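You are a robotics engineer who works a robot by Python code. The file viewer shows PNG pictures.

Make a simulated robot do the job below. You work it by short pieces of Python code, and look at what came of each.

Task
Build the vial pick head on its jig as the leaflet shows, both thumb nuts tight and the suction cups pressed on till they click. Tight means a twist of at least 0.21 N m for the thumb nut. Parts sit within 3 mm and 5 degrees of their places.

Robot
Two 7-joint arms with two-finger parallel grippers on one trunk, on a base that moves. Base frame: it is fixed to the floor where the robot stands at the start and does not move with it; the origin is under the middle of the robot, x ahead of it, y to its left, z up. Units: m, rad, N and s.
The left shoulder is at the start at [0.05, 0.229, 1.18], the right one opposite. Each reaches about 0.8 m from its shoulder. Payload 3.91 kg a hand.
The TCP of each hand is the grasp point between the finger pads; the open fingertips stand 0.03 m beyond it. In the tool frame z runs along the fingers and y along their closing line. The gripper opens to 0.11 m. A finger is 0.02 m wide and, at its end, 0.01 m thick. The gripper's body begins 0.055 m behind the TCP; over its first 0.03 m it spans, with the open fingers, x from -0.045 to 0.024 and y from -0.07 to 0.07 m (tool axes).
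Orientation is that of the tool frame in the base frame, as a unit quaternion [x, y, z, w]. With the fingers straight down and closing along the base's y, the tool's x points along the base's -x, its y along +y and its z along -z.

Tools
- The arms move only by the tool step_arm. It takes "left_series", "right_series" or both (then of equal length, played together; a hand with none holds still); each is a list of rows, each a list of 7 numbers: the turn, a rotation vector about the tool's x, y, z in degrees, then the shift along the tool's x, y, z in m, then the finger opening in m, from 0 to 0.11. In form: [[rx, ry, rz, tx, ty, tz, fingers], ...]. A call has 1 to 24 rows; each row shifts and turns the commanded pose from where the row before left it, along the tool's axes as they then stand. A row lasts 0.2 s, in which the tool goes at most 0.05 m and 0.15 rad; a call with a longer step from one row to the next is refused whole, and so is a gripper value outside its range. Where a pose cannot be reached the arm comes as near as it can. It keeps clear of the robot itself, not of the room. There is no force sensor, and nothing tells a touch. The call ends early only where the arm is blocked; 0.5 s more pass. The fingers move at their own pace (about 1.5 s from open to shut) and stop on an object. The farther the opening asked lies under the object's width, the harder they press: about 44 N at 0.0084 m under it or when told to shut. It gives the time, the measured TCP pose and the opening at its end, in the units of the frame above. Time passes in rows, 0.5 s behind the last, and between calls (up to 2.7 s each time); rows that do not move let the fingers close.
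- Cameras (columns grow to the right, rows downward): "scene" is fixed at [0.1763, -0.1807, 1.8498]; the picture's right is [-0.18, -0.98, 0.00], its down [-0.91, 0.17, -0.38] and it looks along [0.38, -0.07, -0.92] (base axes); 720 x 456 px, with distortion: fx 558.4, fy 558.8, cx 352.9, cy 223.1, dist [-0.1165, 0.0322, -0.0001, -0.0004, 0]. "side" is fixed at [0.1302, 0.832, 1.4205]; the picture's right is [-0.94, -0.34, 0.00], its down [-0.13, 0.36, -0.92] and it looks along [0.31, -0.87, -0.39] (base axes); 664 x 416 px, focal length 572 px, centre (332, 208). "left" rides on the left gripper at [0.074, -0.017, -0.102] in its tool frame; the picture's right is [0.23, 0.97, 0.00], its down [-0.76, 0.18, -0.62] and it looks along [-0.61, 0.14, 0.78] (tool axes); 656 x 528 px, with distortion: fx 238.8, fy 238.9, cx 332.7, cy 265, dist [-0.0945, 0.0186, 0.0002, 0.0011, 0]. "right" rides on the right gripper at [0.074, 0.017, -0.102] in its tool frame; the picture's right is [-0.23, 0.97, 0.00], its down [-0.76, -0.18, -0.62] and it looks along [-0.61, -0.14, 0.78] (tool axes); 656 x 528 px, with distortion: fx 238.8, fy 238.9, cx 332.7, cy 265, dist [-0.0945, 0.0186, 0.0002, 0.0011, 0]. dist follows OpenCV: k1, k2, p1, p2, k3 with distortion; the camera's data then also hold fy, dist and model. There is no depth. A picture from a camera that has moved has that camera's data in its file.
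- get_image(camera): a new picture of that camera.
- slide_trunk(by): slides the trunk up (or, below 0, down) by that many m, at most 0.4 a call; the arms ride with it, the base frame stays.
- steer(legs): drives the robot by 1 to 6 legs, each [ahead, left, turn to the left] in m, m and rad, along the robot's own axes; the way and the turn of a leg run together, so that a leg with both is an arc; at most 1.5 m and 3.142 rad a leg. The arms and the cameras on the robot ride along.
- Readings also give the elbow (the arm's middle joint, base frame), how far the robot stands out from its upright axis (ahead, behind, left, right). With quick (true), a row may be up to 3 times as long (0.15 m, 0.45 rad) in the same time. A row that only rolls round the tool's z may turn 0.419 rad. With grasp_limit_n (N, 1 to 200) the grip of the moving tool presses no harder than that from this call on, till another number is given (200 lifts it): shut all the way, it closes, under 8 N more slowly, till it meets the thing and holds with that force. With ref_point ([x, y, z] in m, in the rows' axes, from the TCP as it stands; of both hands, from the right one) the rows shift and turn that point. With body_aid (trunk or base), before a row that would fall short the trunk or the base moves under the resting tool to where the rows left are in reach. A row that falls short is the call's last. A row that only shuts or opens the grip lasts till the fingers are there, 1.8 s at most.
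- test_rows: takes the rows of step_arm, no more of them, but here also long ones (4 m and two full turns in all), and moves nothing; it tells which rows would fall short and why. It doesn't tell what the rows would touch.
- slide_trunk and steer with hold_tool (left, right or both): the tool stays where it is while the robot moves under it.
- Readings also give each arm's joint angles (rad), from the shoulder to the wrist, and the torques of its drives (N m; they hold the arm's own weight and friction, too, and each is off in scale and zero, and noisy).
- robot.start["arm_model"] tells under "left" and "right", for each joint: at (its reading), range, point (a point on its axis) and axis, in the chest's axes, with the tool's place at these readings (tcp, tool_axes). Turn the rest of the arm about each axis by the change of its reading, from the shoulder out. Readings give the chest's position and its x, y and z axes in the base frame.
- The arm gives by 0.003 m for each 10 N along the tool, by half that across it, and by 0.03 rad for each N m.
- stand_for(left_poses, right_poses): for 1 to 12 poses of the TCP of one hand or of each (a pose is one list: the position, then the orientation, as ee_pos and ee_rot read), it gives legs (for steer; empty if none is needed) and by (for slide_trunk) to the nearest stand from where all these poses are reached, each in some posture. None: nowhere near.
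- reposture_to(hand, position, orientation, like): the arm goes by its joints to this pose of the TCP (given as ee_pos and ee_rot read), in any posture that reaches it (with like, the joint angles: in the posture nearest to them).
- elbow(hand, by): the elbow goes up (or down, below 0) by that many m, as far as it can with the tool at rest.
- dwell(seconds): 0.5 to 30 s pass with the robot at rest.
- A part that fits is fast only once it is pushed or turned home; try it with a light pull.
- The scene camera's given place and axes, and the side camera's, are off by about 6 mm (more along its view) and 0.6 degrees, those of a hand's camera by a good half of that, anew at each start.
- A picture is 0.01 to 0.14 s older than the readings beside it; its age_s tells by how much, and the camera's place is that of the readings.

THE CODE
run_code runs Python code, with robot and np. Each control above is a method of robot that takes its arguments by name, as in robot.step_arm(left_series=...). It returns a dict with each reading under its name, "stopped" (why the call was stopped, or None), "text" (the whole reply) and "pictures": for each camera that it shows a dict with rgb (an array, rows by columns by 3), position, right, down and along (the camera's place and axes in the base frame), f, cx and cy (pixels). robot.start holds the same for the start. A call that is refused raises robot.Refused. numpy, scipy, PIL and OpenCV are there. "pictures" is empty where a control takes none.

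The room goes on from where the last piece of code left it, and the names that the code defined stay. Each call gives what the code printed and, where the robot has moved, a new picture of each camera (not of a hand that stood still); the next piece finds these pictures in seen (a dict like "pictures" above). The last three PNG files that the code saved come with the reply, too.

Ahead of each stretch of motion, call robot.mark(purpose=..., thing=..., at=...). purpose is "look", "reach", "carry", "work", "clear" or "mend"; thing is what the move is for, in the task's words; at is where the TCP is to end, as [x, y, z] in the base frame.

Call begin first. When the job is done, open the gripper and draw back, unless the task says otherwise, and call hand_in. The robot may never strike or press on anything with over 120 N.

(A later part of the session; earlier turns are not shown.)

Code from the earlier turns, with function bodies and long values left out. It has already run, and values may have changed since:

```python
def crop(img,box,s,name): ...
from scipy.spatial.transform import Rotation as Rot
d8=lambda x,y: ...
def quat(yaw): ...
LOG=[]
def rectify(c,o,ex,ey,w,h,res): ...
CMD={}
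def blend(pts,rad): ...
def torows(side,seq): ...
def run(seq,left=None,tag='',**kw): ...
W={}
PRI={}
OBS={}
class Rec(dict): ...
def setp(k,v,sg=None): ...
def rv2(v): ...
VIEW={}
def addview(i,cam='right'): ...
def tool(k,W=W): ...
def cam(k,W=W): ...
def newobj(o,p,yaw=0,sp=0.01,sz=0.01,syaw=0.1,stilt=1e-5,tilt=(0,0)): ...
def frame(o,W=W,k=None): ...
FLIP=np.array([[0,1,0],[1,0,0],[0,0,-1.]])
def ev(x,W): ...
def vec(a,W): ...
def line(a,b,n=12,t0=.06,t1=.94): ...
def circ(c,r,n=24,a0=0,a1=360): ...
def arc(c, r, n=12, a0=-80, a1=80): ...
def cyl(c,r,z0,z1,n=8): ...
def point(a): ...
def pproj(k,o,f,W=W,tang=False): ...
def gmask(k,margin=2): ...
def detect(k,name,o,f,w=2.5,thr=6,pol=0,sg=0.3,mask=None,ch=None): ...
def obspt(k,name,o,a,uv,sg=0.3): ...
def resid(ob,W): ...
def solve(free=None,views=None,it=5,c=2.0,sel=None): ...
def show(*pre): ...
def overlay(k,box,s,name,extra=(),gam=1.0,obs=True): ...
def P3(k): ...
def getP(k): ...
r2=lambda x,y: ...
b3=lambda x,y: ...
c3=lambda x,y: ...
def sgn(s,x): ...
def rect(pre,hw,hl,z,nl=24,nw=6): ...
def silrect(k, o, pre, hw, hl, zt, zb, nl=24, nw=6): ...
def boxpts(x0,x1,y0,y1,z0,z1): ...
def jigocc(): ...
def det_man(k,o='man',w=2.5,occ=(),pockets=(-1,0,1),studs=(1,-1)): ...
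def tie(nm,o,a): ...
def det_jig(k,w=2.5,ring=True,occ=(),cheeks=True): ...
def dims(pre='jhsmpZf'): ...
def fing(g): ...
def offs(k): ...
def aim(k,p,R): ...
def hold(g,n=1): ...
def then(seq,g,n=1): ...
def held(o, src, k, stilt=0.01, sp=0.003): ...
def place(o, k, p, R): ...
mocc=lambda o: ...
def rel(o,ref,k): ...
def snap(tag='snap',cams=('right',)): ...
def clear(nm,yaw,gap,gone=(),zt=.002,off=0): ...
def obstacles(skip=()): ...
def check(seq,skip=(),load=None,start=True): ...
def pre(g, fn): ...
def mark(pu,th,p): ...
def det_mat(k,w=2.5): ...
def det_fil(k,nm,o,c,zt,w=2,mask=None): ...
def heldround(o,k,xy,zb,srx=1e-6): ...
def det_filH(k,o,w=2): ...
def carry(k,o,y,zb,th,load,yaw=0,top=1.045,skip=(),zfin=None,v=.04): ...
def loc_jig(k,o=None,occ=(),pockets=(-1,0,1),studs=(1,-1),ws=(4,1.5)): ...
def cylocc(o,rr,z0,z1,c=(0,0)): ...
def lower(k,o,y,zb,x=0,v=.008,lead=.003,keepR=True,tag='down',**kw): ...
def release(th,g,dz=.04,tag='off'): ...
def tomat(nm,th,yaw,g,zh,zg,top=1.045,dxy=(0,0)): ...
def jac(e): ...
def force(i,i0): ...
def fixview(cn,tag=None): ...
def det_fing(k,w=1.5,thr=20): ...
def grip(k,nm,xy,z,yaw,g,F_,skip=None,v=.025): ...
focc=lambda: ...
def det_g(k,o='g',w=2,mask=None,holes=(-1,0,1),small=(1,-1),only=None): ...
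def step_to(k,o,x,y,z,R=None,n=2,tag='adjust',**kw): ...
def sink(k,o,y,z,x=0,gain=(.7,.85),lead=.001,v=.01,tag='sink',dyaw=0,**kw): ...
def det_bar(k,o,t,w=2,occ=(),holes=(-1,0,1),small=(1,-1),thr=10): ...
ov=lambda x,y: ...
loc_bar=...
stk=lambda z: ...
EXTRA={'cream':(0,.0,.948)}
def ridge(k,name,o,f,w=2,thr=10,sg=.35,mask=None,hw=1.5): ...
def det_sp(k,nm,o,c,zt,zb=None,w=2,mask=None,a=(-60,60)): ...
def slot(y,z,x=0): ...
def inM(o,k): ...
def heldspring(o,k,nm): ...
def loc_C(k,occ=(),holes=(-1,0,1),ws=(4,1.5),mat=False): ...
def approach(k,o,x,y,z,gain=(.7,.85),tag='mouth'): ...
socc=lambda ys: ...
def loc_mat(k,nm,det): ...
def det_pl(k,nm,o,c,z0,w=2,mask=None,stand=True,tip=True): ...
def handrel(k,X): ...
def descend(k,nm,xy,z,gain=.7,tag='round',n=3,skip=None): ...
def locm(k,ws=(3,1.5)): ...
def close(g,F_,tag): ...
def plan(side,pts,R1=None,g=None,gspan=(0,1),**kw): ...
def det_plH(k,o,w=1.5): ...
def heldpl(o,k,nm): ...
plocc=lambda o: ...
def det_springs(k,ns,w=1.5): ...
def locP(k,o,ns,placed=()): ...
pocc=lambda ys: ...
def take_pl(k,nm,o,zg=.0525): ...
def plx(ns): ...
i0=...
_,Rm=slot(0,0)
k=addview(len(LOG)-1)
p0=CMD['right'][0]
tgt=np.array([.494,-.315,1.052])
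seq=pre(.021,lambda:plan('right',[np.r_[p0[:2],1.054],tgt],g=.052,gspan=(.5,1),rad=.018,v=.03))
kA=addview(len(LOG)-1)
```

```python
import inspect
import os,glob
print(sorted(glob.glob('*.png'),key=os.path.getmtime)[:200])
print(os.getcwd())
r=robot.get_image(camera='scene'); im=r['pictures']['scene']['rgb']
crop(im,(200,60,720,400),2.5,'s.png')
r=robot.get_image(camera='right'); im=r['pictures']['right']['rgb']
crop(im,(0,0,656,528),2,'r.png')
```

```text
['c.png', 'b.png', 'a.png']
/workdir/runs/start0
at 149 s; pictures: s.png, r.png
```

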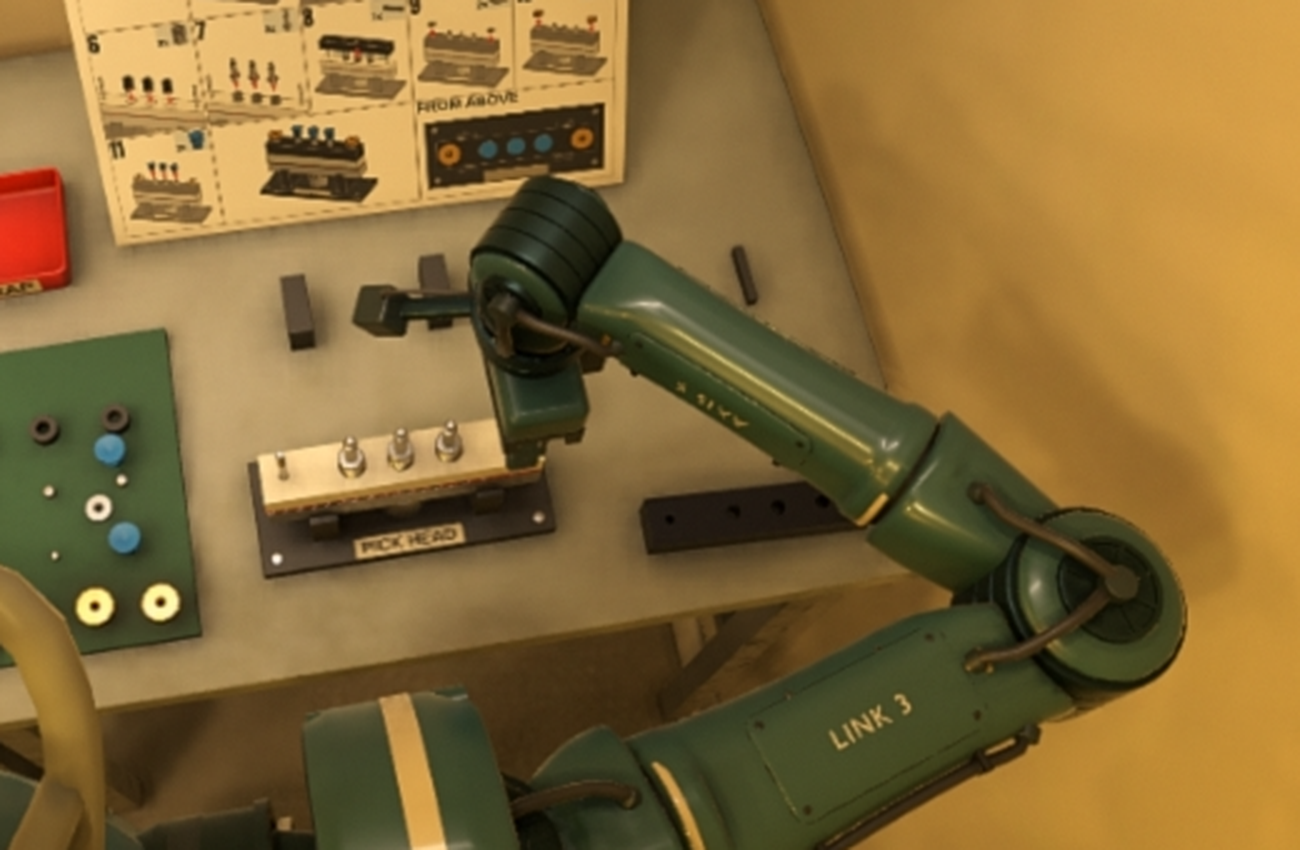

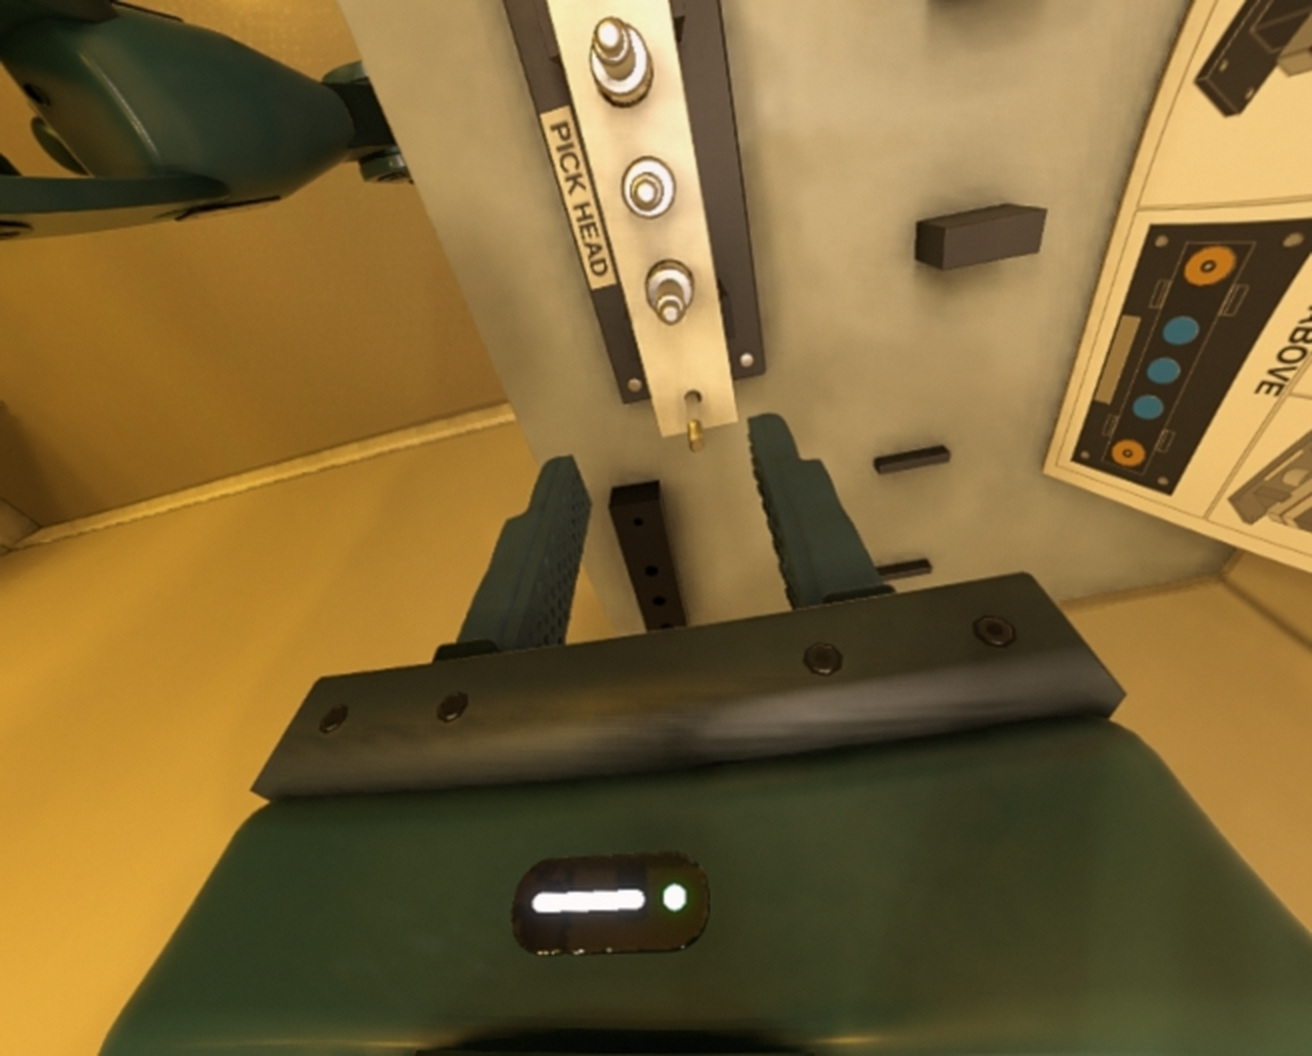

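```python
for i,e in enumerate(LOG):
    if 'cmd' in e and i<40:
        r=e['r']; Rm=Rot.from_quat(r['right_ee_rot']).as_matrix()
        print(i,e.get('tag'),e['cmd'][0].round(4),((np.array(r['right_ee_pos'])-e['cmd'][0])*1e3).round(1),(Rot.from_matrix(Rm@e['cmd'][1].T).as_rotvec()*1e3).round(0),r['right_finger_gap'])
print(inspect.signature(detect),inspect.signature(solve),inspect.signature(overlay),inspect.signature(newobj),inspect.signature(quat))
print(quat(86))
```

```text
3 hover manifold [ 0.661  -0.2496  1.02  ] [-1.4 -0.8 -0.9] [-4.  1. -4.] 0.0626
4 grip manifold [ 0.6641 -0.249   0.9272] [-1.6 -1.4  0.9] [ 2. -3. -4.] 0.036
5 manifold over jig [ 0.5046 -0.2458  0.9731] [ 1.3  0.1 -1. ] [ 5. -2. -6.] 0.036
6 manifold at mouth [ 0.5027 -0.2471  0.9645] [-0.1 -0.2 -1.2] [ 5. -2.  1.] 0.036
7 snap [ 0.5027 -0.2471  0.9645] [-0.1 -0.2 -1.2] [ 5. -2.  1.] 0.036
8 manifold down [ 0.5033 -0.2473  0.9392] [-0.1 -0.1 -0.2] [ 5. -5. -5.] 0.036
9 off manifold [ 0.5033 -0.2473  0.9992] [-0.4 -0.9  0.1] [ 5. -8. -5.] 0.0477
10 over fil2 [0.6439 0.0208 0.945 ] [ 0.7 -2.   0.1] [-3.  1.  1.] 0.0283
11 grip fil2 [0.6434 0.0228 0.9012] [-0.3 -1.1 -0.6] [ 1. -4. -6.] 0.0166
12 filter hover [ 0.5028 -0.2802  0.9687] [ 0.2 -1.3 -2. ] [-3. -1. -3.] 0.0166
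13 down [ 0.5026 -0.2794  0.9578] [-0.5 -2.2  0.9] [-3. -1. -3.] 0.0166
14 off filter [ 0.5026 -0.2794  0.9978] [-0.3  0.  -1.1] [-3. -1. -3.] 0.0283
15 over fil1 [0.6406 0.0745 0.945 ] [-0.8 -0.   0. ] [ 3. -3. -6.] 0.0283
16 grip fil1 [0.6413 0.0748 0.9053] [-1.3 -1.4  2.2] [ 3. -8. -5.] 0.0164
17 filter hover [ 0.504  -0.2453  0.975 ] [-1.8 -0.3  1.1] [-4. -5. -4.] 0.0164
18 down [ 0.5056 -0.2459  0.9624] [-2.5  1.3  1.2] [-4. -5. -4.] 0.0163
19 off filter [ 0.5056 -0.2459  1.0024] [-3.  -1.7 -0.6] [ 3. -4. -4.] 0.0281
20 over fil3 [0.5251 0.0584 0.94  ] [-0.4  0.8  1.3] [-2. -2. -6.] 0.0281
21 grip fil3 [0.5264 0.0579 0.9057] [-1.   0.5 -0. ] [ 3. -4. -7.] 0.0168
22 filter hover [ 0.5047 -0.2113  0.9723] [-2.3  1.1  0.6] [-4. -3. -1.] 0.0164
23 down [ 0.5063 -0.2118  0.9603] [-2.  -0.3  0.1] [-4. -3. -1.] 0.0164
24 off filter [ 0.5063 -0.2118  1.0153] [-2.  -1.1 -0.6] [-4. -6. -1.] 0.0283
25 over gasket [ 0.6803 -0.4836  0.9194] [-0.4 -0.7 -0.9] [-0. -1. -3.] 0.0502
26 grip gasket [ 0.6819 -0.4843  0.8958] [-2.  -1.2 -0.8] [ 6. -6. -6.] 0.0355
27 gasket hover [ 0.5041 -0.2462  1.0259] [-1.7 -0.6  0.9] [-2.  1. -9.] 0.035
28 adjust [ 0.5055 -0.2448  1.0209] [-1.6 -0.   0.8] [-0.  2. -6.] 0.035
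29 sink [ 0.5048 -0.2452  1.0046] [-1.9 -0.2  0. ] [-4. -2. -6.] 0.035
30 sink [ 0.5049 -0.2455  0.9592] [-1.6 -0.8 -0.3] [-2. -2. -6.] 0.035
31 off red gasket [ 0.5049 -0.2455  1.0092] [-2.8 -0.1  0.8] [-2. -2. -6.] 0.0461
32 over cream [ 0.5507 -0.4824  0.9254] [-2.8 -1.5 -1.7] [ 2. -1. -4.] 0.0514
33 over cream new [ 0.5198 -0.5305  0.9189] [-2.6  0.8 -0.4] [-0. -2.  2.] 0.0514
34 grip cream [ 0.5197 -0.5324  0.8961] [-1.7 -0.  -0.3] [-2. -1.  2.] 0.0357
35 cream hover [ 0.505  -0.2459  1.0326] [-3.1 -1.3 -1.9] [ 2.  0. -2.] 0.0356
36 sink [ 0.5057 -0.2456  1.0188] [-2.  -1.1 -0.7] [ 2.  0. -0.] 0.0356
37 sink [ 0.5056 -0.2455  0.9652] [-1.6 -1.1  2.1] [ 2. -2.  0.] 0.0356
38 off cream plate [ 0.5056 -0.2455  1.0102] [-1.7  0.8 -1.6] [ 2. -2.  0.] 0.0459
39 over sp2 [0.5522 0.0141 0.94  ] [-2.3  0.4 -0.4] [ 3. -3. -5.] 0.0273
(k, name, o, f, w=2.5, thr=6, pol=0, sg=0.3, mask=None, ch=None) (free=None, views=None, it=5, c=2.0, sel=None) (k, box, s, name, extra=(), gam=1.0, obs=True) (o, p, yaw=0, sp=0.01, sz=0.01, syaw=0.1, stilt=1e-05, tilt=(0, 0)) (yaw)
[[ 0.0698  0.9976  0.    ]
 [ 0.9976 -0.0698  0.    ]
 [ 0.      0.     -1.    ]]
at 149 s; pictures: none, as the robot has not moved
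```

```python
for i in (25,26,32,33,34,35,77): print(i,LOG[i]['r']['right_elbow'],LOG[i]['r']['right_joint angles'])
pb,Rb=frame('bW'); yb=90+np.degrees(W['bW_yaw']); print(pb,yb)
tgt=pb+[0,0,.043]-np.array([-.0018,-.0003,-.0005])
p0=CMD['right'][0]
seq=plan('right',[np.r_[tgt[0]+.008,tgt[1]+.03,1.03],tgt],quat(yb),rad=.06)
check(seq)
r=robot.test_rows(right_series=torows('right',seq)); print(r['text'])
print(LOG[77]['r']['text'])
```

```text
25 [0.3909, -0.4394, 1.1886] [1.225, 0.892, -1.471, 0.855, -1.696, 1.302, -1.47]
26 [0.3963, -0.4316, 1.1792] [1.185, 0.852, -1.471, 0.784, -1.688, 1.257, -1.499]
32 [0.2714, -0.508, 1.2289] [1.157, 1.361, -1.545, 1.515, -1.637, 1.189, -1.536]
33 [0.2453, -0.5201, 1.2367] [1.11, 1.452, -1.548, 1.475, -1.581, 1.131, -1.721]
34 [0.2539, -0.5157, 1.2296] [1.072, 1.417, -1.564, 1.426, -1.576, 1.077, -1.735]
35 [0.3256, -0.4911, 1.2297] [1.297, 1.178, -1.407, 2.196, -1.709, 1.56, -0.546]
77 [0.262, -0.5125, 1.2353] [1.168, 1.388, -1.194, 2.182, -1.644, 1.592, -0.771]
[ 0.4388 -0.5181  0.8854] 86.01695028545687
rows 10 nearest: [('stud-1', 26.7, 1), ('PR', 53.6, 0), ('PM', 128.1, 2), ('PL', 131.9, 0)]
every row is in reach
time: 149.3
left_ee_pos: [0.5515, 0.2692, 1.2924]
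left_ee_rot: [-0.003, 1.0, -0.001, 0.0]
left_finger_gap: 0.1099
left_joint angles: [2.183, 0.901, -1.648, 1.737, -1.115, 1.899, -2.241]
left_joint torques: [10.35, -3.67, 6.35, -2.17, 0.17, -0.05, 0.07]
left_elbow: [0.3606, 0.4797, 1.3776]
right_ee_pos: [0.4926, -0.3165, 1.0521]
right_ee_rot: [0.713, 0.701, 0.002, 0.001]
right_finger_gap: 0.0523
right_joint angles: [1.168, 1.388, -1.194, 2.182, -1.644, 1.592, -0.771]
right_joint torques: [7.2, 2.86, 5.83, 0.32, 0.01, 0.03, -0.01]
right_elbow: [0.262, -0.5125, 1.2353]
right joints allow a turn about the tool's z of: [3.665, -2.094]
trunk travel left (down, up): [-0.48, 0.023]
robot x, y, heading: [0.145, 0.0207, 0.007]
stands out: [0.458, 0.295, 0.524, 0.596]
chest position: [0.1419, 0.0165, 1.2582]
chest axes: [[1.0, 0.0031, 0.0001], [-0.0031, 1.0, 0.0], [-0.0001, 0.0, 1.0]]
at 149 s; pictures: scene, side
```

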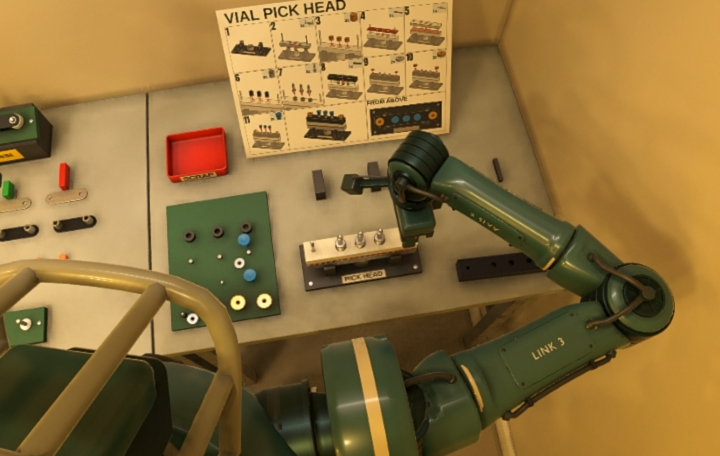

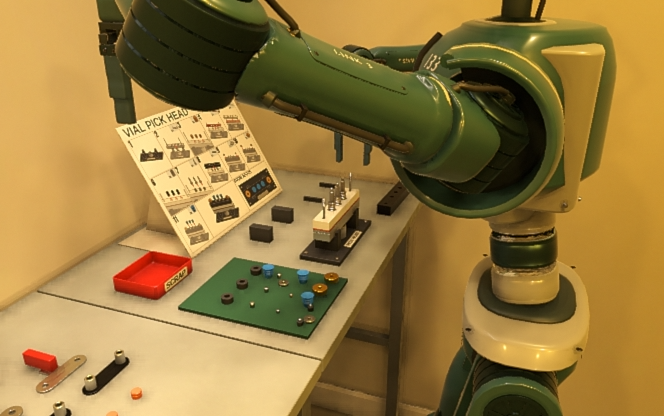

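```python
mark('reach','black bar',[pb[0],pb[1],.896])
run(seq,tag='over black bar'); k=addview(len(LOG)-1); kb0=k
for w_ in (6,3,1.5):
    n=det_bar(k,'bW','b',w_,holes=(),small=()); q=solve([k+'_'],[k]); print(n)
overlay(k,(180,60,500,360),4,'a.png',gam=.5)
print(tool(k)[0],frame('bW',W,k)[0],handrel(k,frame('bW',W,k)[0]))
```

```text
78 over black bar t 151.8 cmd [ 0.4406 -0.5178  0.9289] meas-cmd mm [-3.4 -0.1 -0.9] rot mrad [ 1.  1. -5.] gap 0.0523
   q [0.894, 1.7, -1.435, 1.775, -1.597, 1.031, -1.405] tau [4.56, 8.03, 5.93, 0.11, -0.08, 0.06, 0.0] elbow [0.1804, -0.5212, 1.273] chest 1.2582
49
49
49
[ 0.4376 -0.5189  0.9289] [ 0.4388 -0.5181  0.8854] [ 0.0012  0.0008 -0.0435]
at 152 s; pictures: scene, right, side, a.png
```

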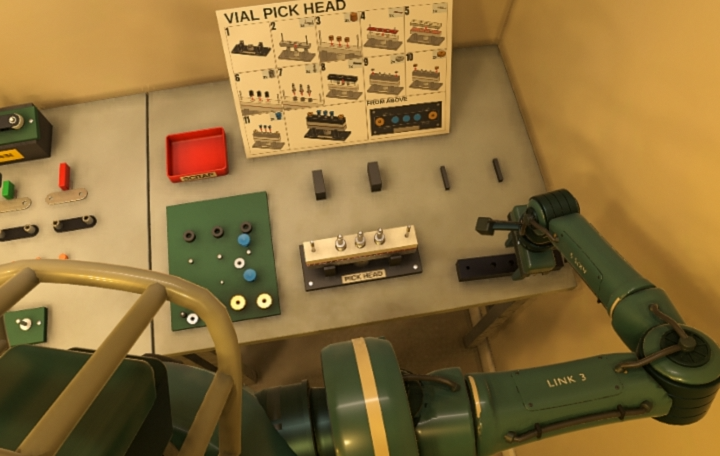

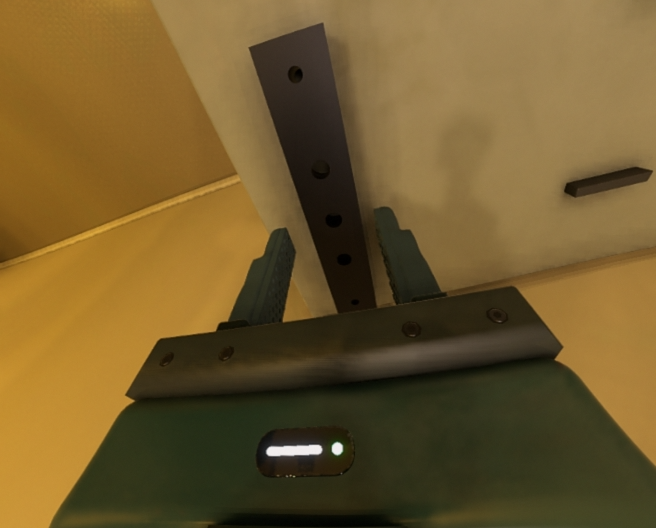

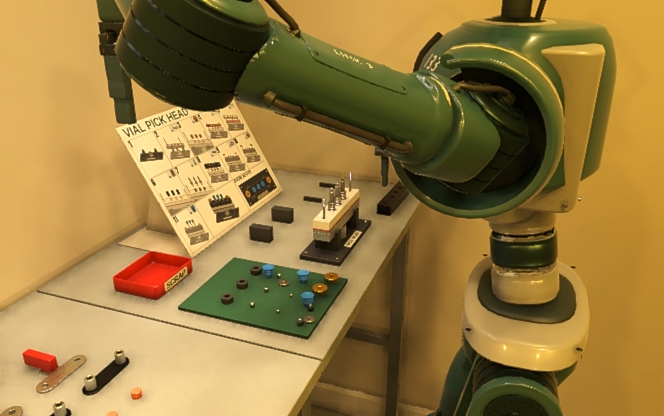

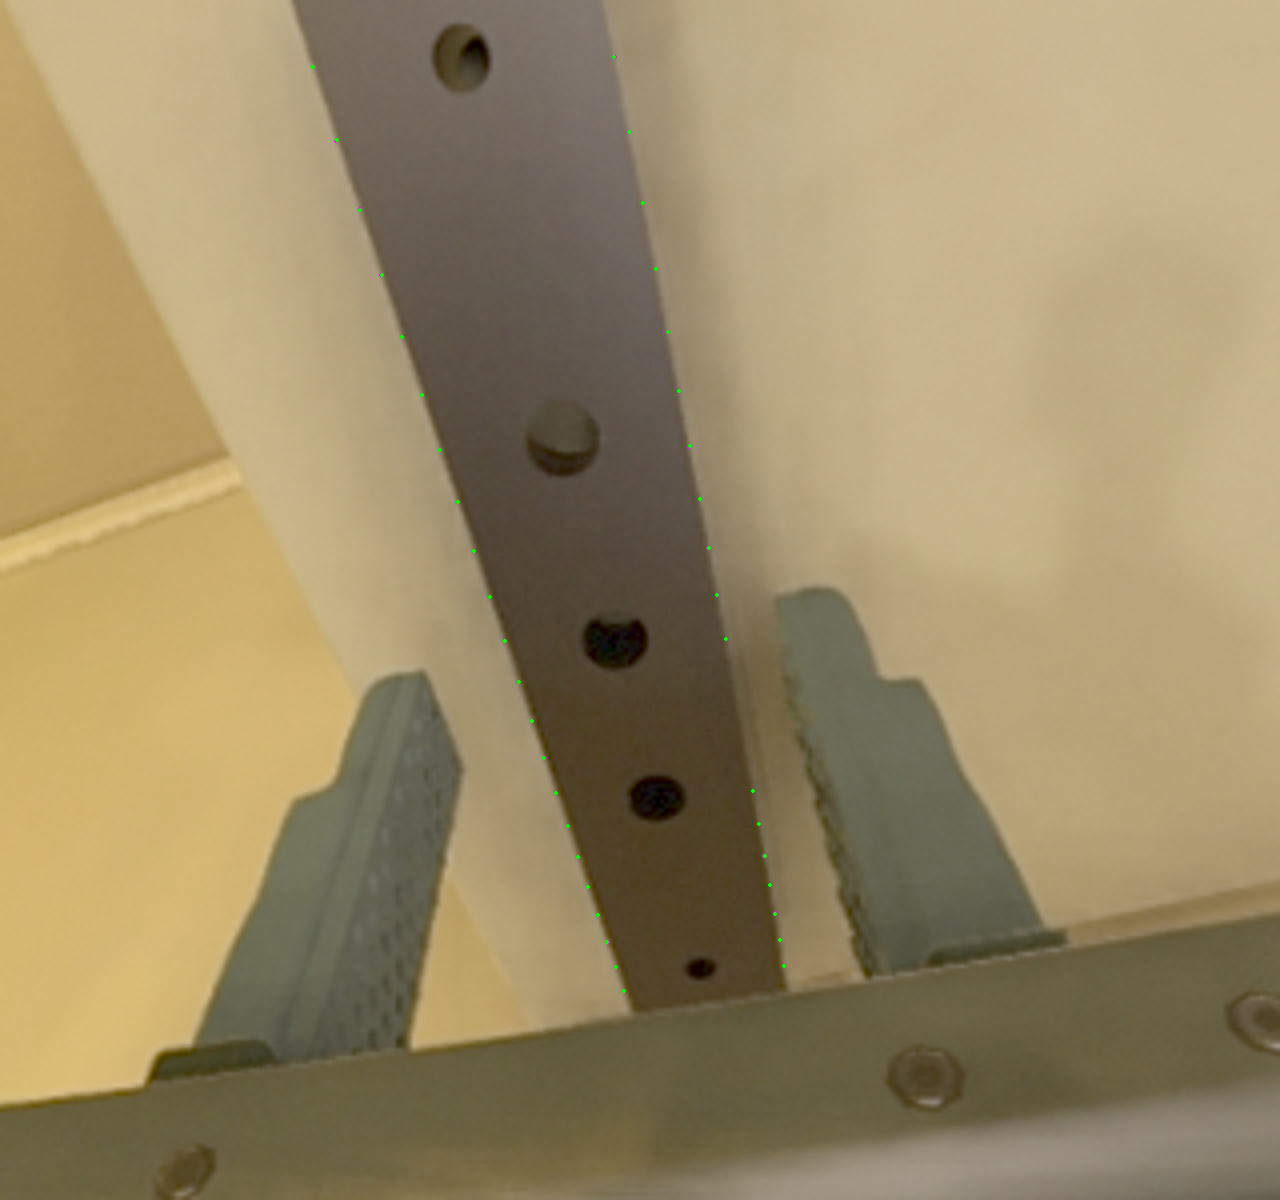

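```python
def det_bh(k,o,w=1.5,occ=(),hs=(-1,0,1),ss=(1,-1),pol=0):
    VIEW[k]['occ']=list(occ); m=gmask(k,1); VIEW[k]['occ']=[]; n=0
    for a in hs: n+=detect(k,f'bh{a}',o,circ((0,f'{a}*pY',0),'bR',18),w,mask=m,thr=6,pol=pol)
    for a in ss: n+=detect(k,f'bs{a}',o,circ((0,f'{a}*sY',0),'br',12),w,mask=m,thr=6,pol=pol)
    return n
print(det_bh(k,'bW')); q=solve([k+'_','bW_','bR','br'],None,sel=lambda kk:kk[1][0]=='b'); show(q)
for kk,ob in OBS.items():
    if kk[0]==k: rr=resid(ob,W); print(kk,len(rr),rr.mean().round(2),rr.std().round(2))
pb,Rb=frame('bW',W,k); print(handrel(k,pb),pb, W['bW_yaw'], Rot.from_matrix((Rb@FLIP)@tool(k)[1].T).as_rotvec()*1e3)
```

```text
69
Traceback (most recent call last):
  File "code80", line 6, in <module>
    print(det_bh(k,'bW')); q=solve([k+'_','bW_','bR','br'],None,sel=lambda kk:kk[1][0]=='b'); show(q)
                                                                                              ~~~~^^^
AttributeError: 'tuple' object has no attribute 'endswith'
at 152 s; pictures: none, as the robot has not moved
```

```python
for kk,ob in OBS.items():
    if kk[0]==k: rr=resid(ob,W); print(kk,len(rr),rr.mean().round(2),rr.std().round(2))
pb,Rb=frame('bW',W,k); print(handrel(k,pb),pb, W['bW_yaw'], Rot.from_matrix((Rb@FLIP)@tool(k)[1].T).as_rotvec()*1e3)
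print(W['bR'],W['br'],W['bT'],W['sY'],W['pY'],W['gW'],W['gL'])
```

```text
('right78', 'bx+') 20 -0.06 0.13
('right78', 'bx-') 23 0.08 0.05
('right78', 'by+') 6 -0.12 0.07
('right78', 'bh-1') 18 0.01 0.14
('right78', 'bh0') 15 0.05 0.2
('right78', 'bh1') 12 0.08 0.15
('right78', 'bs1') 12 0.04 0.11
('right78', 'bs-1') 12 -0.11 0.1
[ 0.0012  0.0007 -0.0432] [ 0.4388 -0.5181  0.8854] -0.06949913409004557 [-0.4166 -1.0562  4.3307]
0.005479432941759525 0.003561760058235008 0.025324903087336374 0.08206299842109117 0.03411045486467211 0.017967325693420223 0.09792117300157635
at 152 s; pictures: none, as the robot has not moved
```

```python
p0,R0,_=CMD['right']; tp=p0+[.0002,.0005,.8962-tool(k)[0][2]]
seq=plan('right',[tp],rv2([0,0,.003])@R0,n=3)
run(then(seq,.027),tag='grip black bar',grasp_limit_n=35); k=addview(len(LOG)-1); kb1=k
for w_ in (4,1.5):
    n=det_bar(k,'bW','b',w_,holes=(),small=()); n2=det_bh(k,'bW',min(w_,2)); q=solve([k+'_'],[k]); print(n,n2)
for kk,ob in OBS.items():
    if kk[0]==k: rr=resid(ob,W); print(kk,len(rr),rr.mean().round(2),rr.std().round(2))
pb,Rb=frame('bW',W,k); print(handrel(k,pb),pb, Rot.from_matrix((Rb@FLIP)@tool(k)[1].T).as_rotvec()*1e3)
overlay(k,(180,0,500,330),4,'a.png',gam=.5)
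```

```text
79 grip black bar t 153.8 cmd [ 0.4408 -0.5173  0.8965] meas-cmd mm [-0.7  0.1 -2.9] rot mrad [-0. -3.  1.] gap 0.0358
   q [0.848, 1.635, -1.47, 1.714, -1.621, 0.948, -1.403] tau [4.74, 7.69, 5.54, -0.35, 0.06, 0.03, -0.04] elbow [0.1924, -0.5209, 1.2606] chest 1.2582
28 24
28 62
('right79', 'bx+') 9 -0.17 0.07
('right79', 'bx-') 13 0.17 0.08
('right79', 'by+') 6 -0.18 0.11
('right79', 'bh-1') 18 0.1 0.09
('right79', 'bh0') 18 0.19 0.16
('right79', 'bh1') 14 0.19 0.26
('right79', 'bs1') 12 0.07 0.13
[ 0.      0.0002 -0.0095] [ 0.4388 -0.5181  0.8854] [ 0.2409  1.6129 -2.3685]
at 154 s; pictures: scene, right, side, a.png
```

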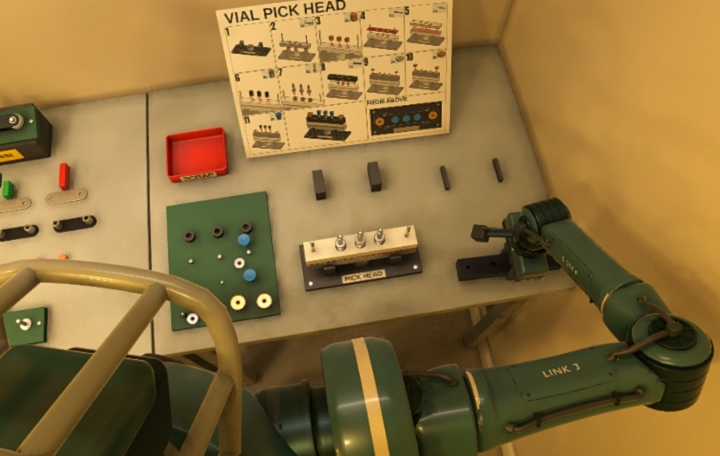

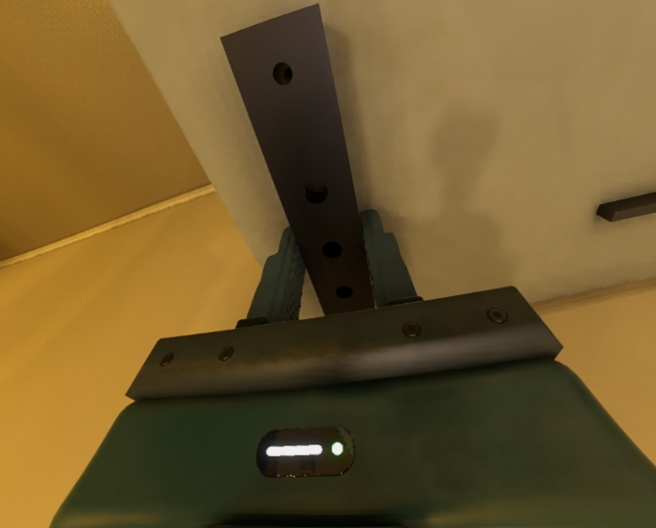

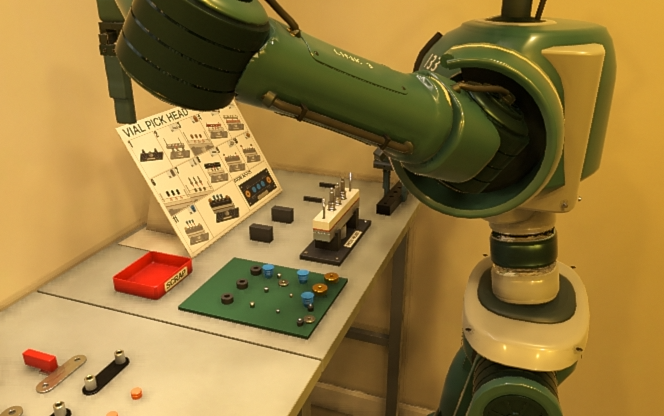

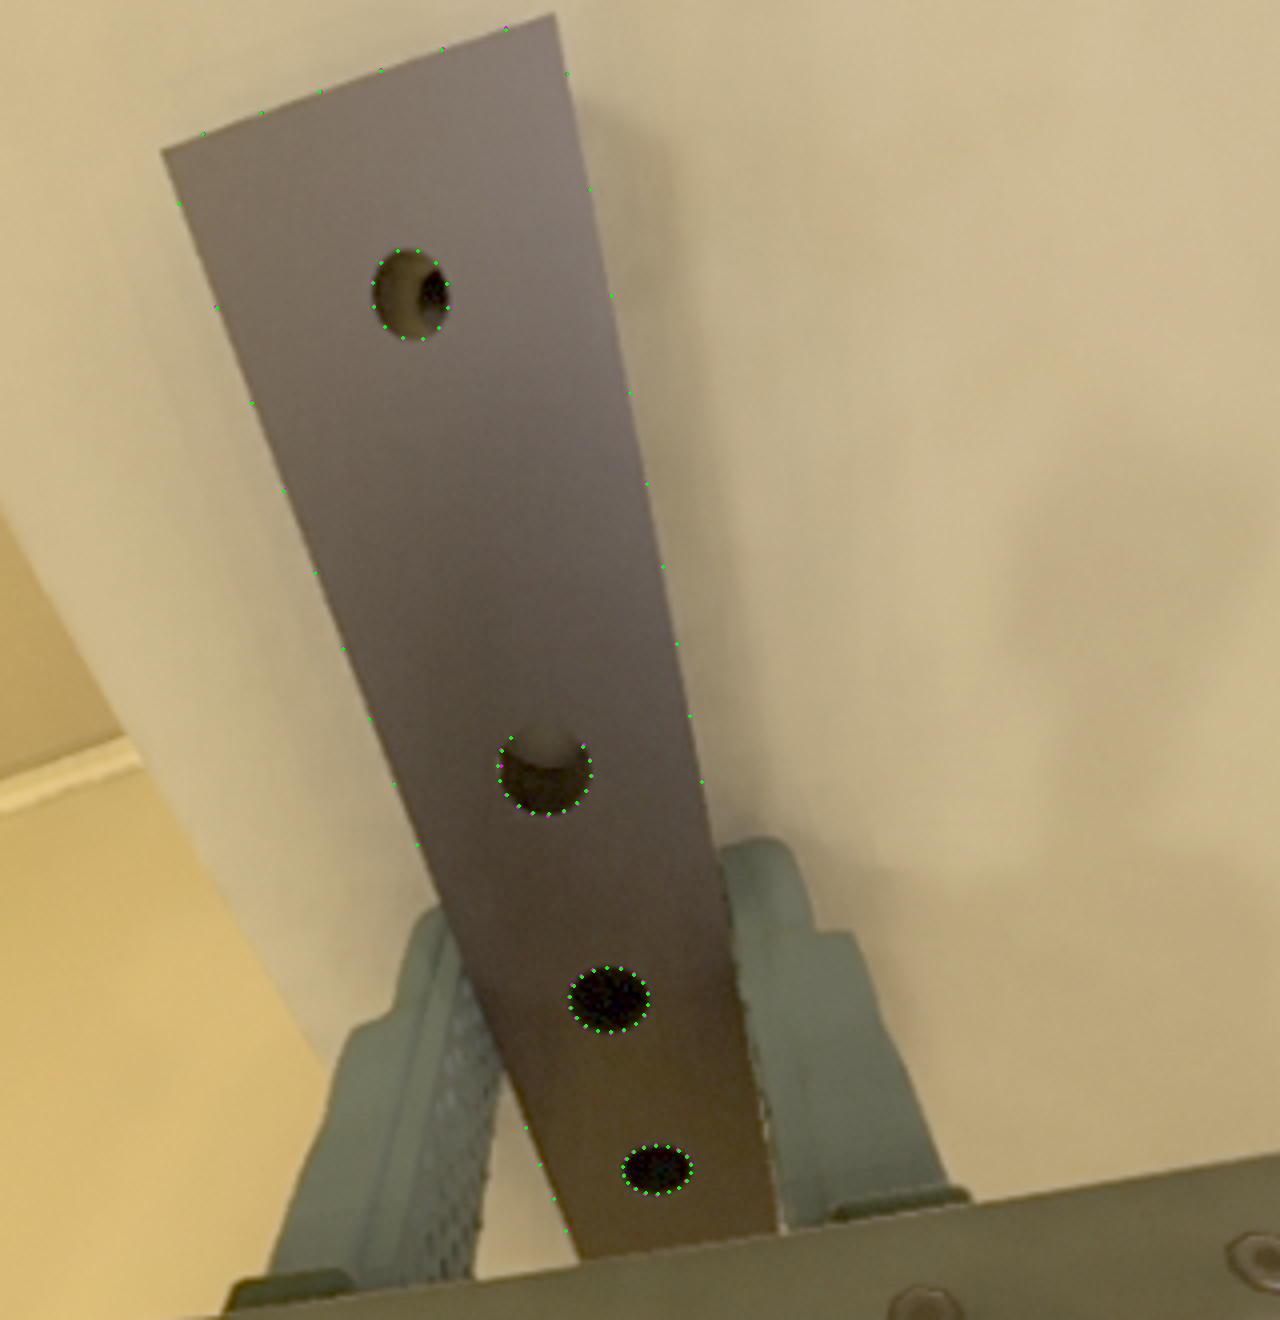

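```python
held('bH','bW',k); PRI['bH_ry']=(0,.003); PRI['bH_yaw']=(0,.003)
for kk in [kk for kk in OBS if kk[0]==k]: del OBS[kk]
sv={n_:W[n_] for n_ in W if n_.startswith(k+'_')}
det_bar(k,'bH','b',1.5,holes=(),small=()); det_bh(k,'bH',1.5); solve(['bH_'],[k])
print({n_:round(W[n_]*1e3,2) for n_ in W if n_.startswith('bH_')})
REF='M'
p,R=slot(0,1.002+W['bT']-frame('M')[0][2],.0005); tp,tR=place('bH',k,p,R)
tp=tp-np.array([-.0021,-.0009,-.0005]); tR=rv2([.0,.001,.003])@tR
p0=CMD['right'][0]
seq=plan('right',[np.r_[p0[:2],1.052],np.r_[tp[:2],1.056],tp],tR,rad=[.07,.018],rspan=(.15,.85))
check(seq,load=(.098,.018,.035)); print(np.array([s[0] for s in seq]).round(3), tp)
```

```text
{'bH_x': np.float64(0.05), 'bH_y': np.float64(0.17), 'bH_z': np.float64(-9.54), 'bH_yaw': np.float64(-2.07), 'bH_rx': np.float64(1.13), 'bH_ry': np.float64(-1.65)}
rows 13 nearest: [('PL', 3.3, 12), ('PM', 10.0, 12), ('PR', 20.0, 8), ('stud-1', 27.5, 7)]
[[ 0.441 -0.517  0.904]
 [ 0.441 -0.517  0.928]
 [ 0.441 -0.517  0.968]
 [ 0.441 -0.515  1.007]
 [ 0.446 -0.494  1.04 ]
 [ 0.455 -0.458  1.053]
 [ 0.464 -0.419  1.053]
 [ 0.473 -0.381  1.054]
 [ 0.483 -0.342  1.055]
 [ 0.492 -0.304  1.055]
 [ 0.501 -0.265  1.056]
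 [ 0.506 -0.246  1.045]
 [ 0.506 -0.245  1.037]] [ 0.5059 -0.2455  1.0374]
at 154 s; pictures: none, as the robot has not moved
```

```python
mark('carry','black bar',tp+[0,0,-.053])
run(seq,tag='black bar hover'); k=addview(len(LOG)-1); kb2=k
det_bar(k,'bH','b',2,holes=(),small=()); det_bh(k,'bH',1.5)
for kk,ob in OBS.items():
    if kk[0]==k: rr=resid(ob,W); print(kk,len(rr),rr.mean().round(2),rr.std().round(2))
occB=[('bH',boxpts(-.0185,.0185,-.0985,.0985,-.0255,0))]
loc_bar(k,occB+stk(.021)); print(inM('bH',k)*1e3, rel('bH','M',k))
overlay(k,(180,0,500,330),4,'a.png',gam=.6)
```

```text
80 black bar hover t 156.9 cmd [ 0.5059 -0.2455  1.0374] meas-cmd mm [-0.8  0.6 -0.3] rot mrad [10. -3. -2.] gap 0.0358
   q [1.134, 1.154, -1.201, 2.185, -1.726, 1.639, -0.557] tau [9.92, 2.34, 6.6, 0.73, -0.03, -0.01, 0.01] elbow [0.3249, -0.4877, 1.2051] chest 1.2613
('right80', 'bx+') 6 -0.11 0.2
('right80', 'bx-') 13 0.16 0.07
('right80', 'by+') 6 -0.19 0.1
('right80', 'bh-1') 18 -0.03 0.3
('right80', 'bh0') 6 -0.35 0.66
('right80', 'bh1') 13 0.11 0.65
('right80', 'bs1') 11 0.06 0.35
bH in M mm [ 2.2   0.31 98.91] mrad [8.8 1.2 1.8]
[ 2.025   0.3446 98.9182] None
at 157 s; pictures: scene, right, side, a.png
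```

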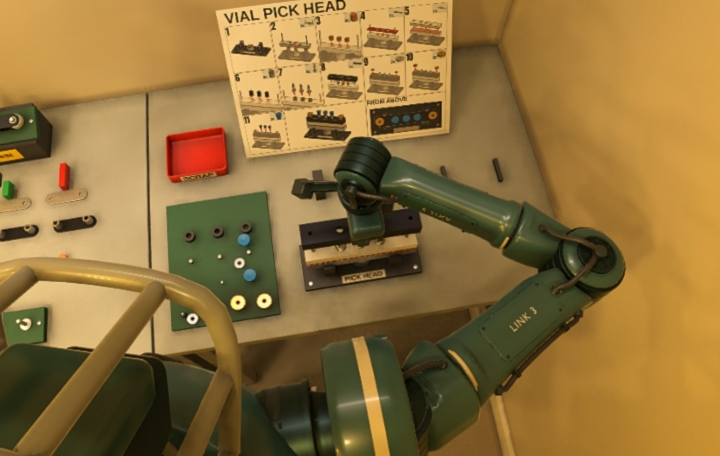

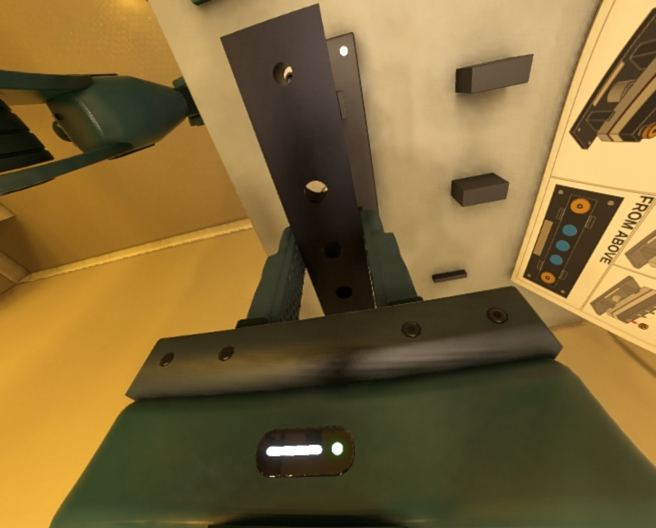

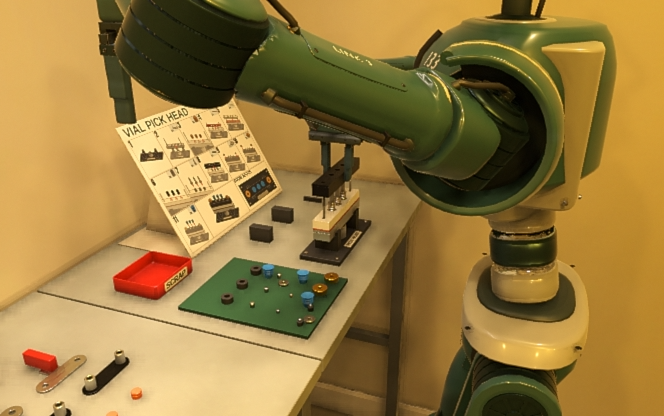

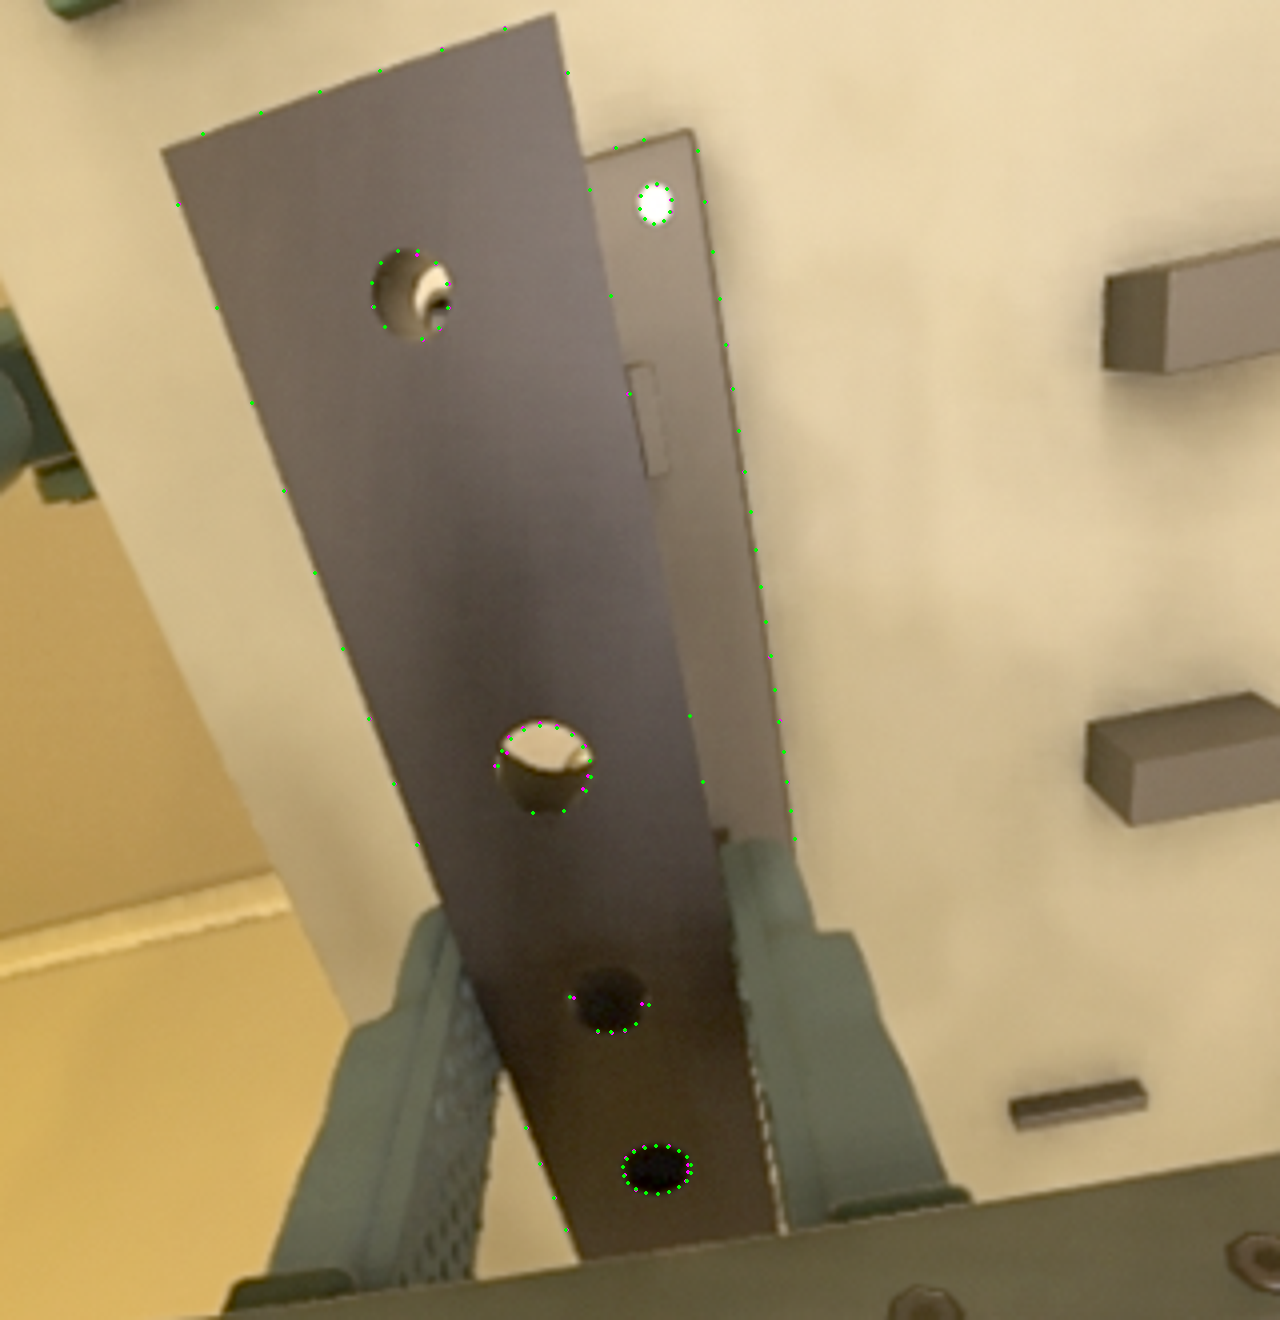

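```python
def sink2(k,o,y,z,x=0,gain=(.7,.85),lead=.001,v=.01,tag='sink',drot=(0,0,0),**kw):
    c=inM(o,k); _,Rm=slot(0,0); d=Rm@np.array([(x-c[0])*gain[0],(y-c[1])*gain[1],z-c[2]]); p0,R0,g0=CMD['right']; R1=rv2(list(drot))@R0
    print('shift mm',(d*1e3).round(2))
    first=(p0+[d[0],d[1],-lead],R1,g0); sv=CMD['right']; CMD['right']=list(first); seq=[first]+plan('right',[p0+d],v=v); CMD['right']=sv
    run(seq,tag=tag,**kw); return addview(len(LOG)-1)
k=sink2(k,'bH',0.0,.0845,x=.0004,gain=(.8,.5),drot=(-.005,0,0),v=.006); kb3=k
force(len(LOG)-1,80)
det_bar(k,'bH','b',2,holes=(),small=())
for kk,ob in OBS.items():
    if kk[0]==k: rr=resid(ob,W); print(kk,len(rr),rr.mean().round(2),rr.std().round(2))
loc_bar(k,occB+stk(.021)); print(inM('bH',k)*1e3, rel('bH','M',k))
overlay(k,(200,20,420,240),5,'a.png',gam=.6)
```

```text
shift mm [ -1.3   -0.15 -14.42]
81 sink t 158.1 cmd [ 0.5046 -0.2456  1.0229] meas-cmd mm [ 0.8 -0.6 -1.3] rot mrad [ 3.  0. -2.] gap 0.0358
   q [1.108, 1.148, -1.22, 2.18, -1.765, 1.616, -0.557] tau [9.51, 2.86, 6.7, 1.12, -0.14, -0.16, 0.01] elbow [0.327, -0.4884, 1.2017] chest 1.2613
force on tool N [-0.7 -0.3  0.7] rest [-0.38  0.67  0.11  0.53 -0.02 -0.02 -0.  ] dtau7 0.0
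('right81', 'bx+') 7 -0.06 0.16
('right81', 'bx-') 13 0.17 0.07
('right81', 'by+') 6 -0.19 0.08
bH in M mm [ 1.16  0.27 84.94] mrad [-0.4  3.8  2. ]
[ 1.0131  0.3018 84.9379] None
at 158 s; pictures: scene, right, side, a.png
```

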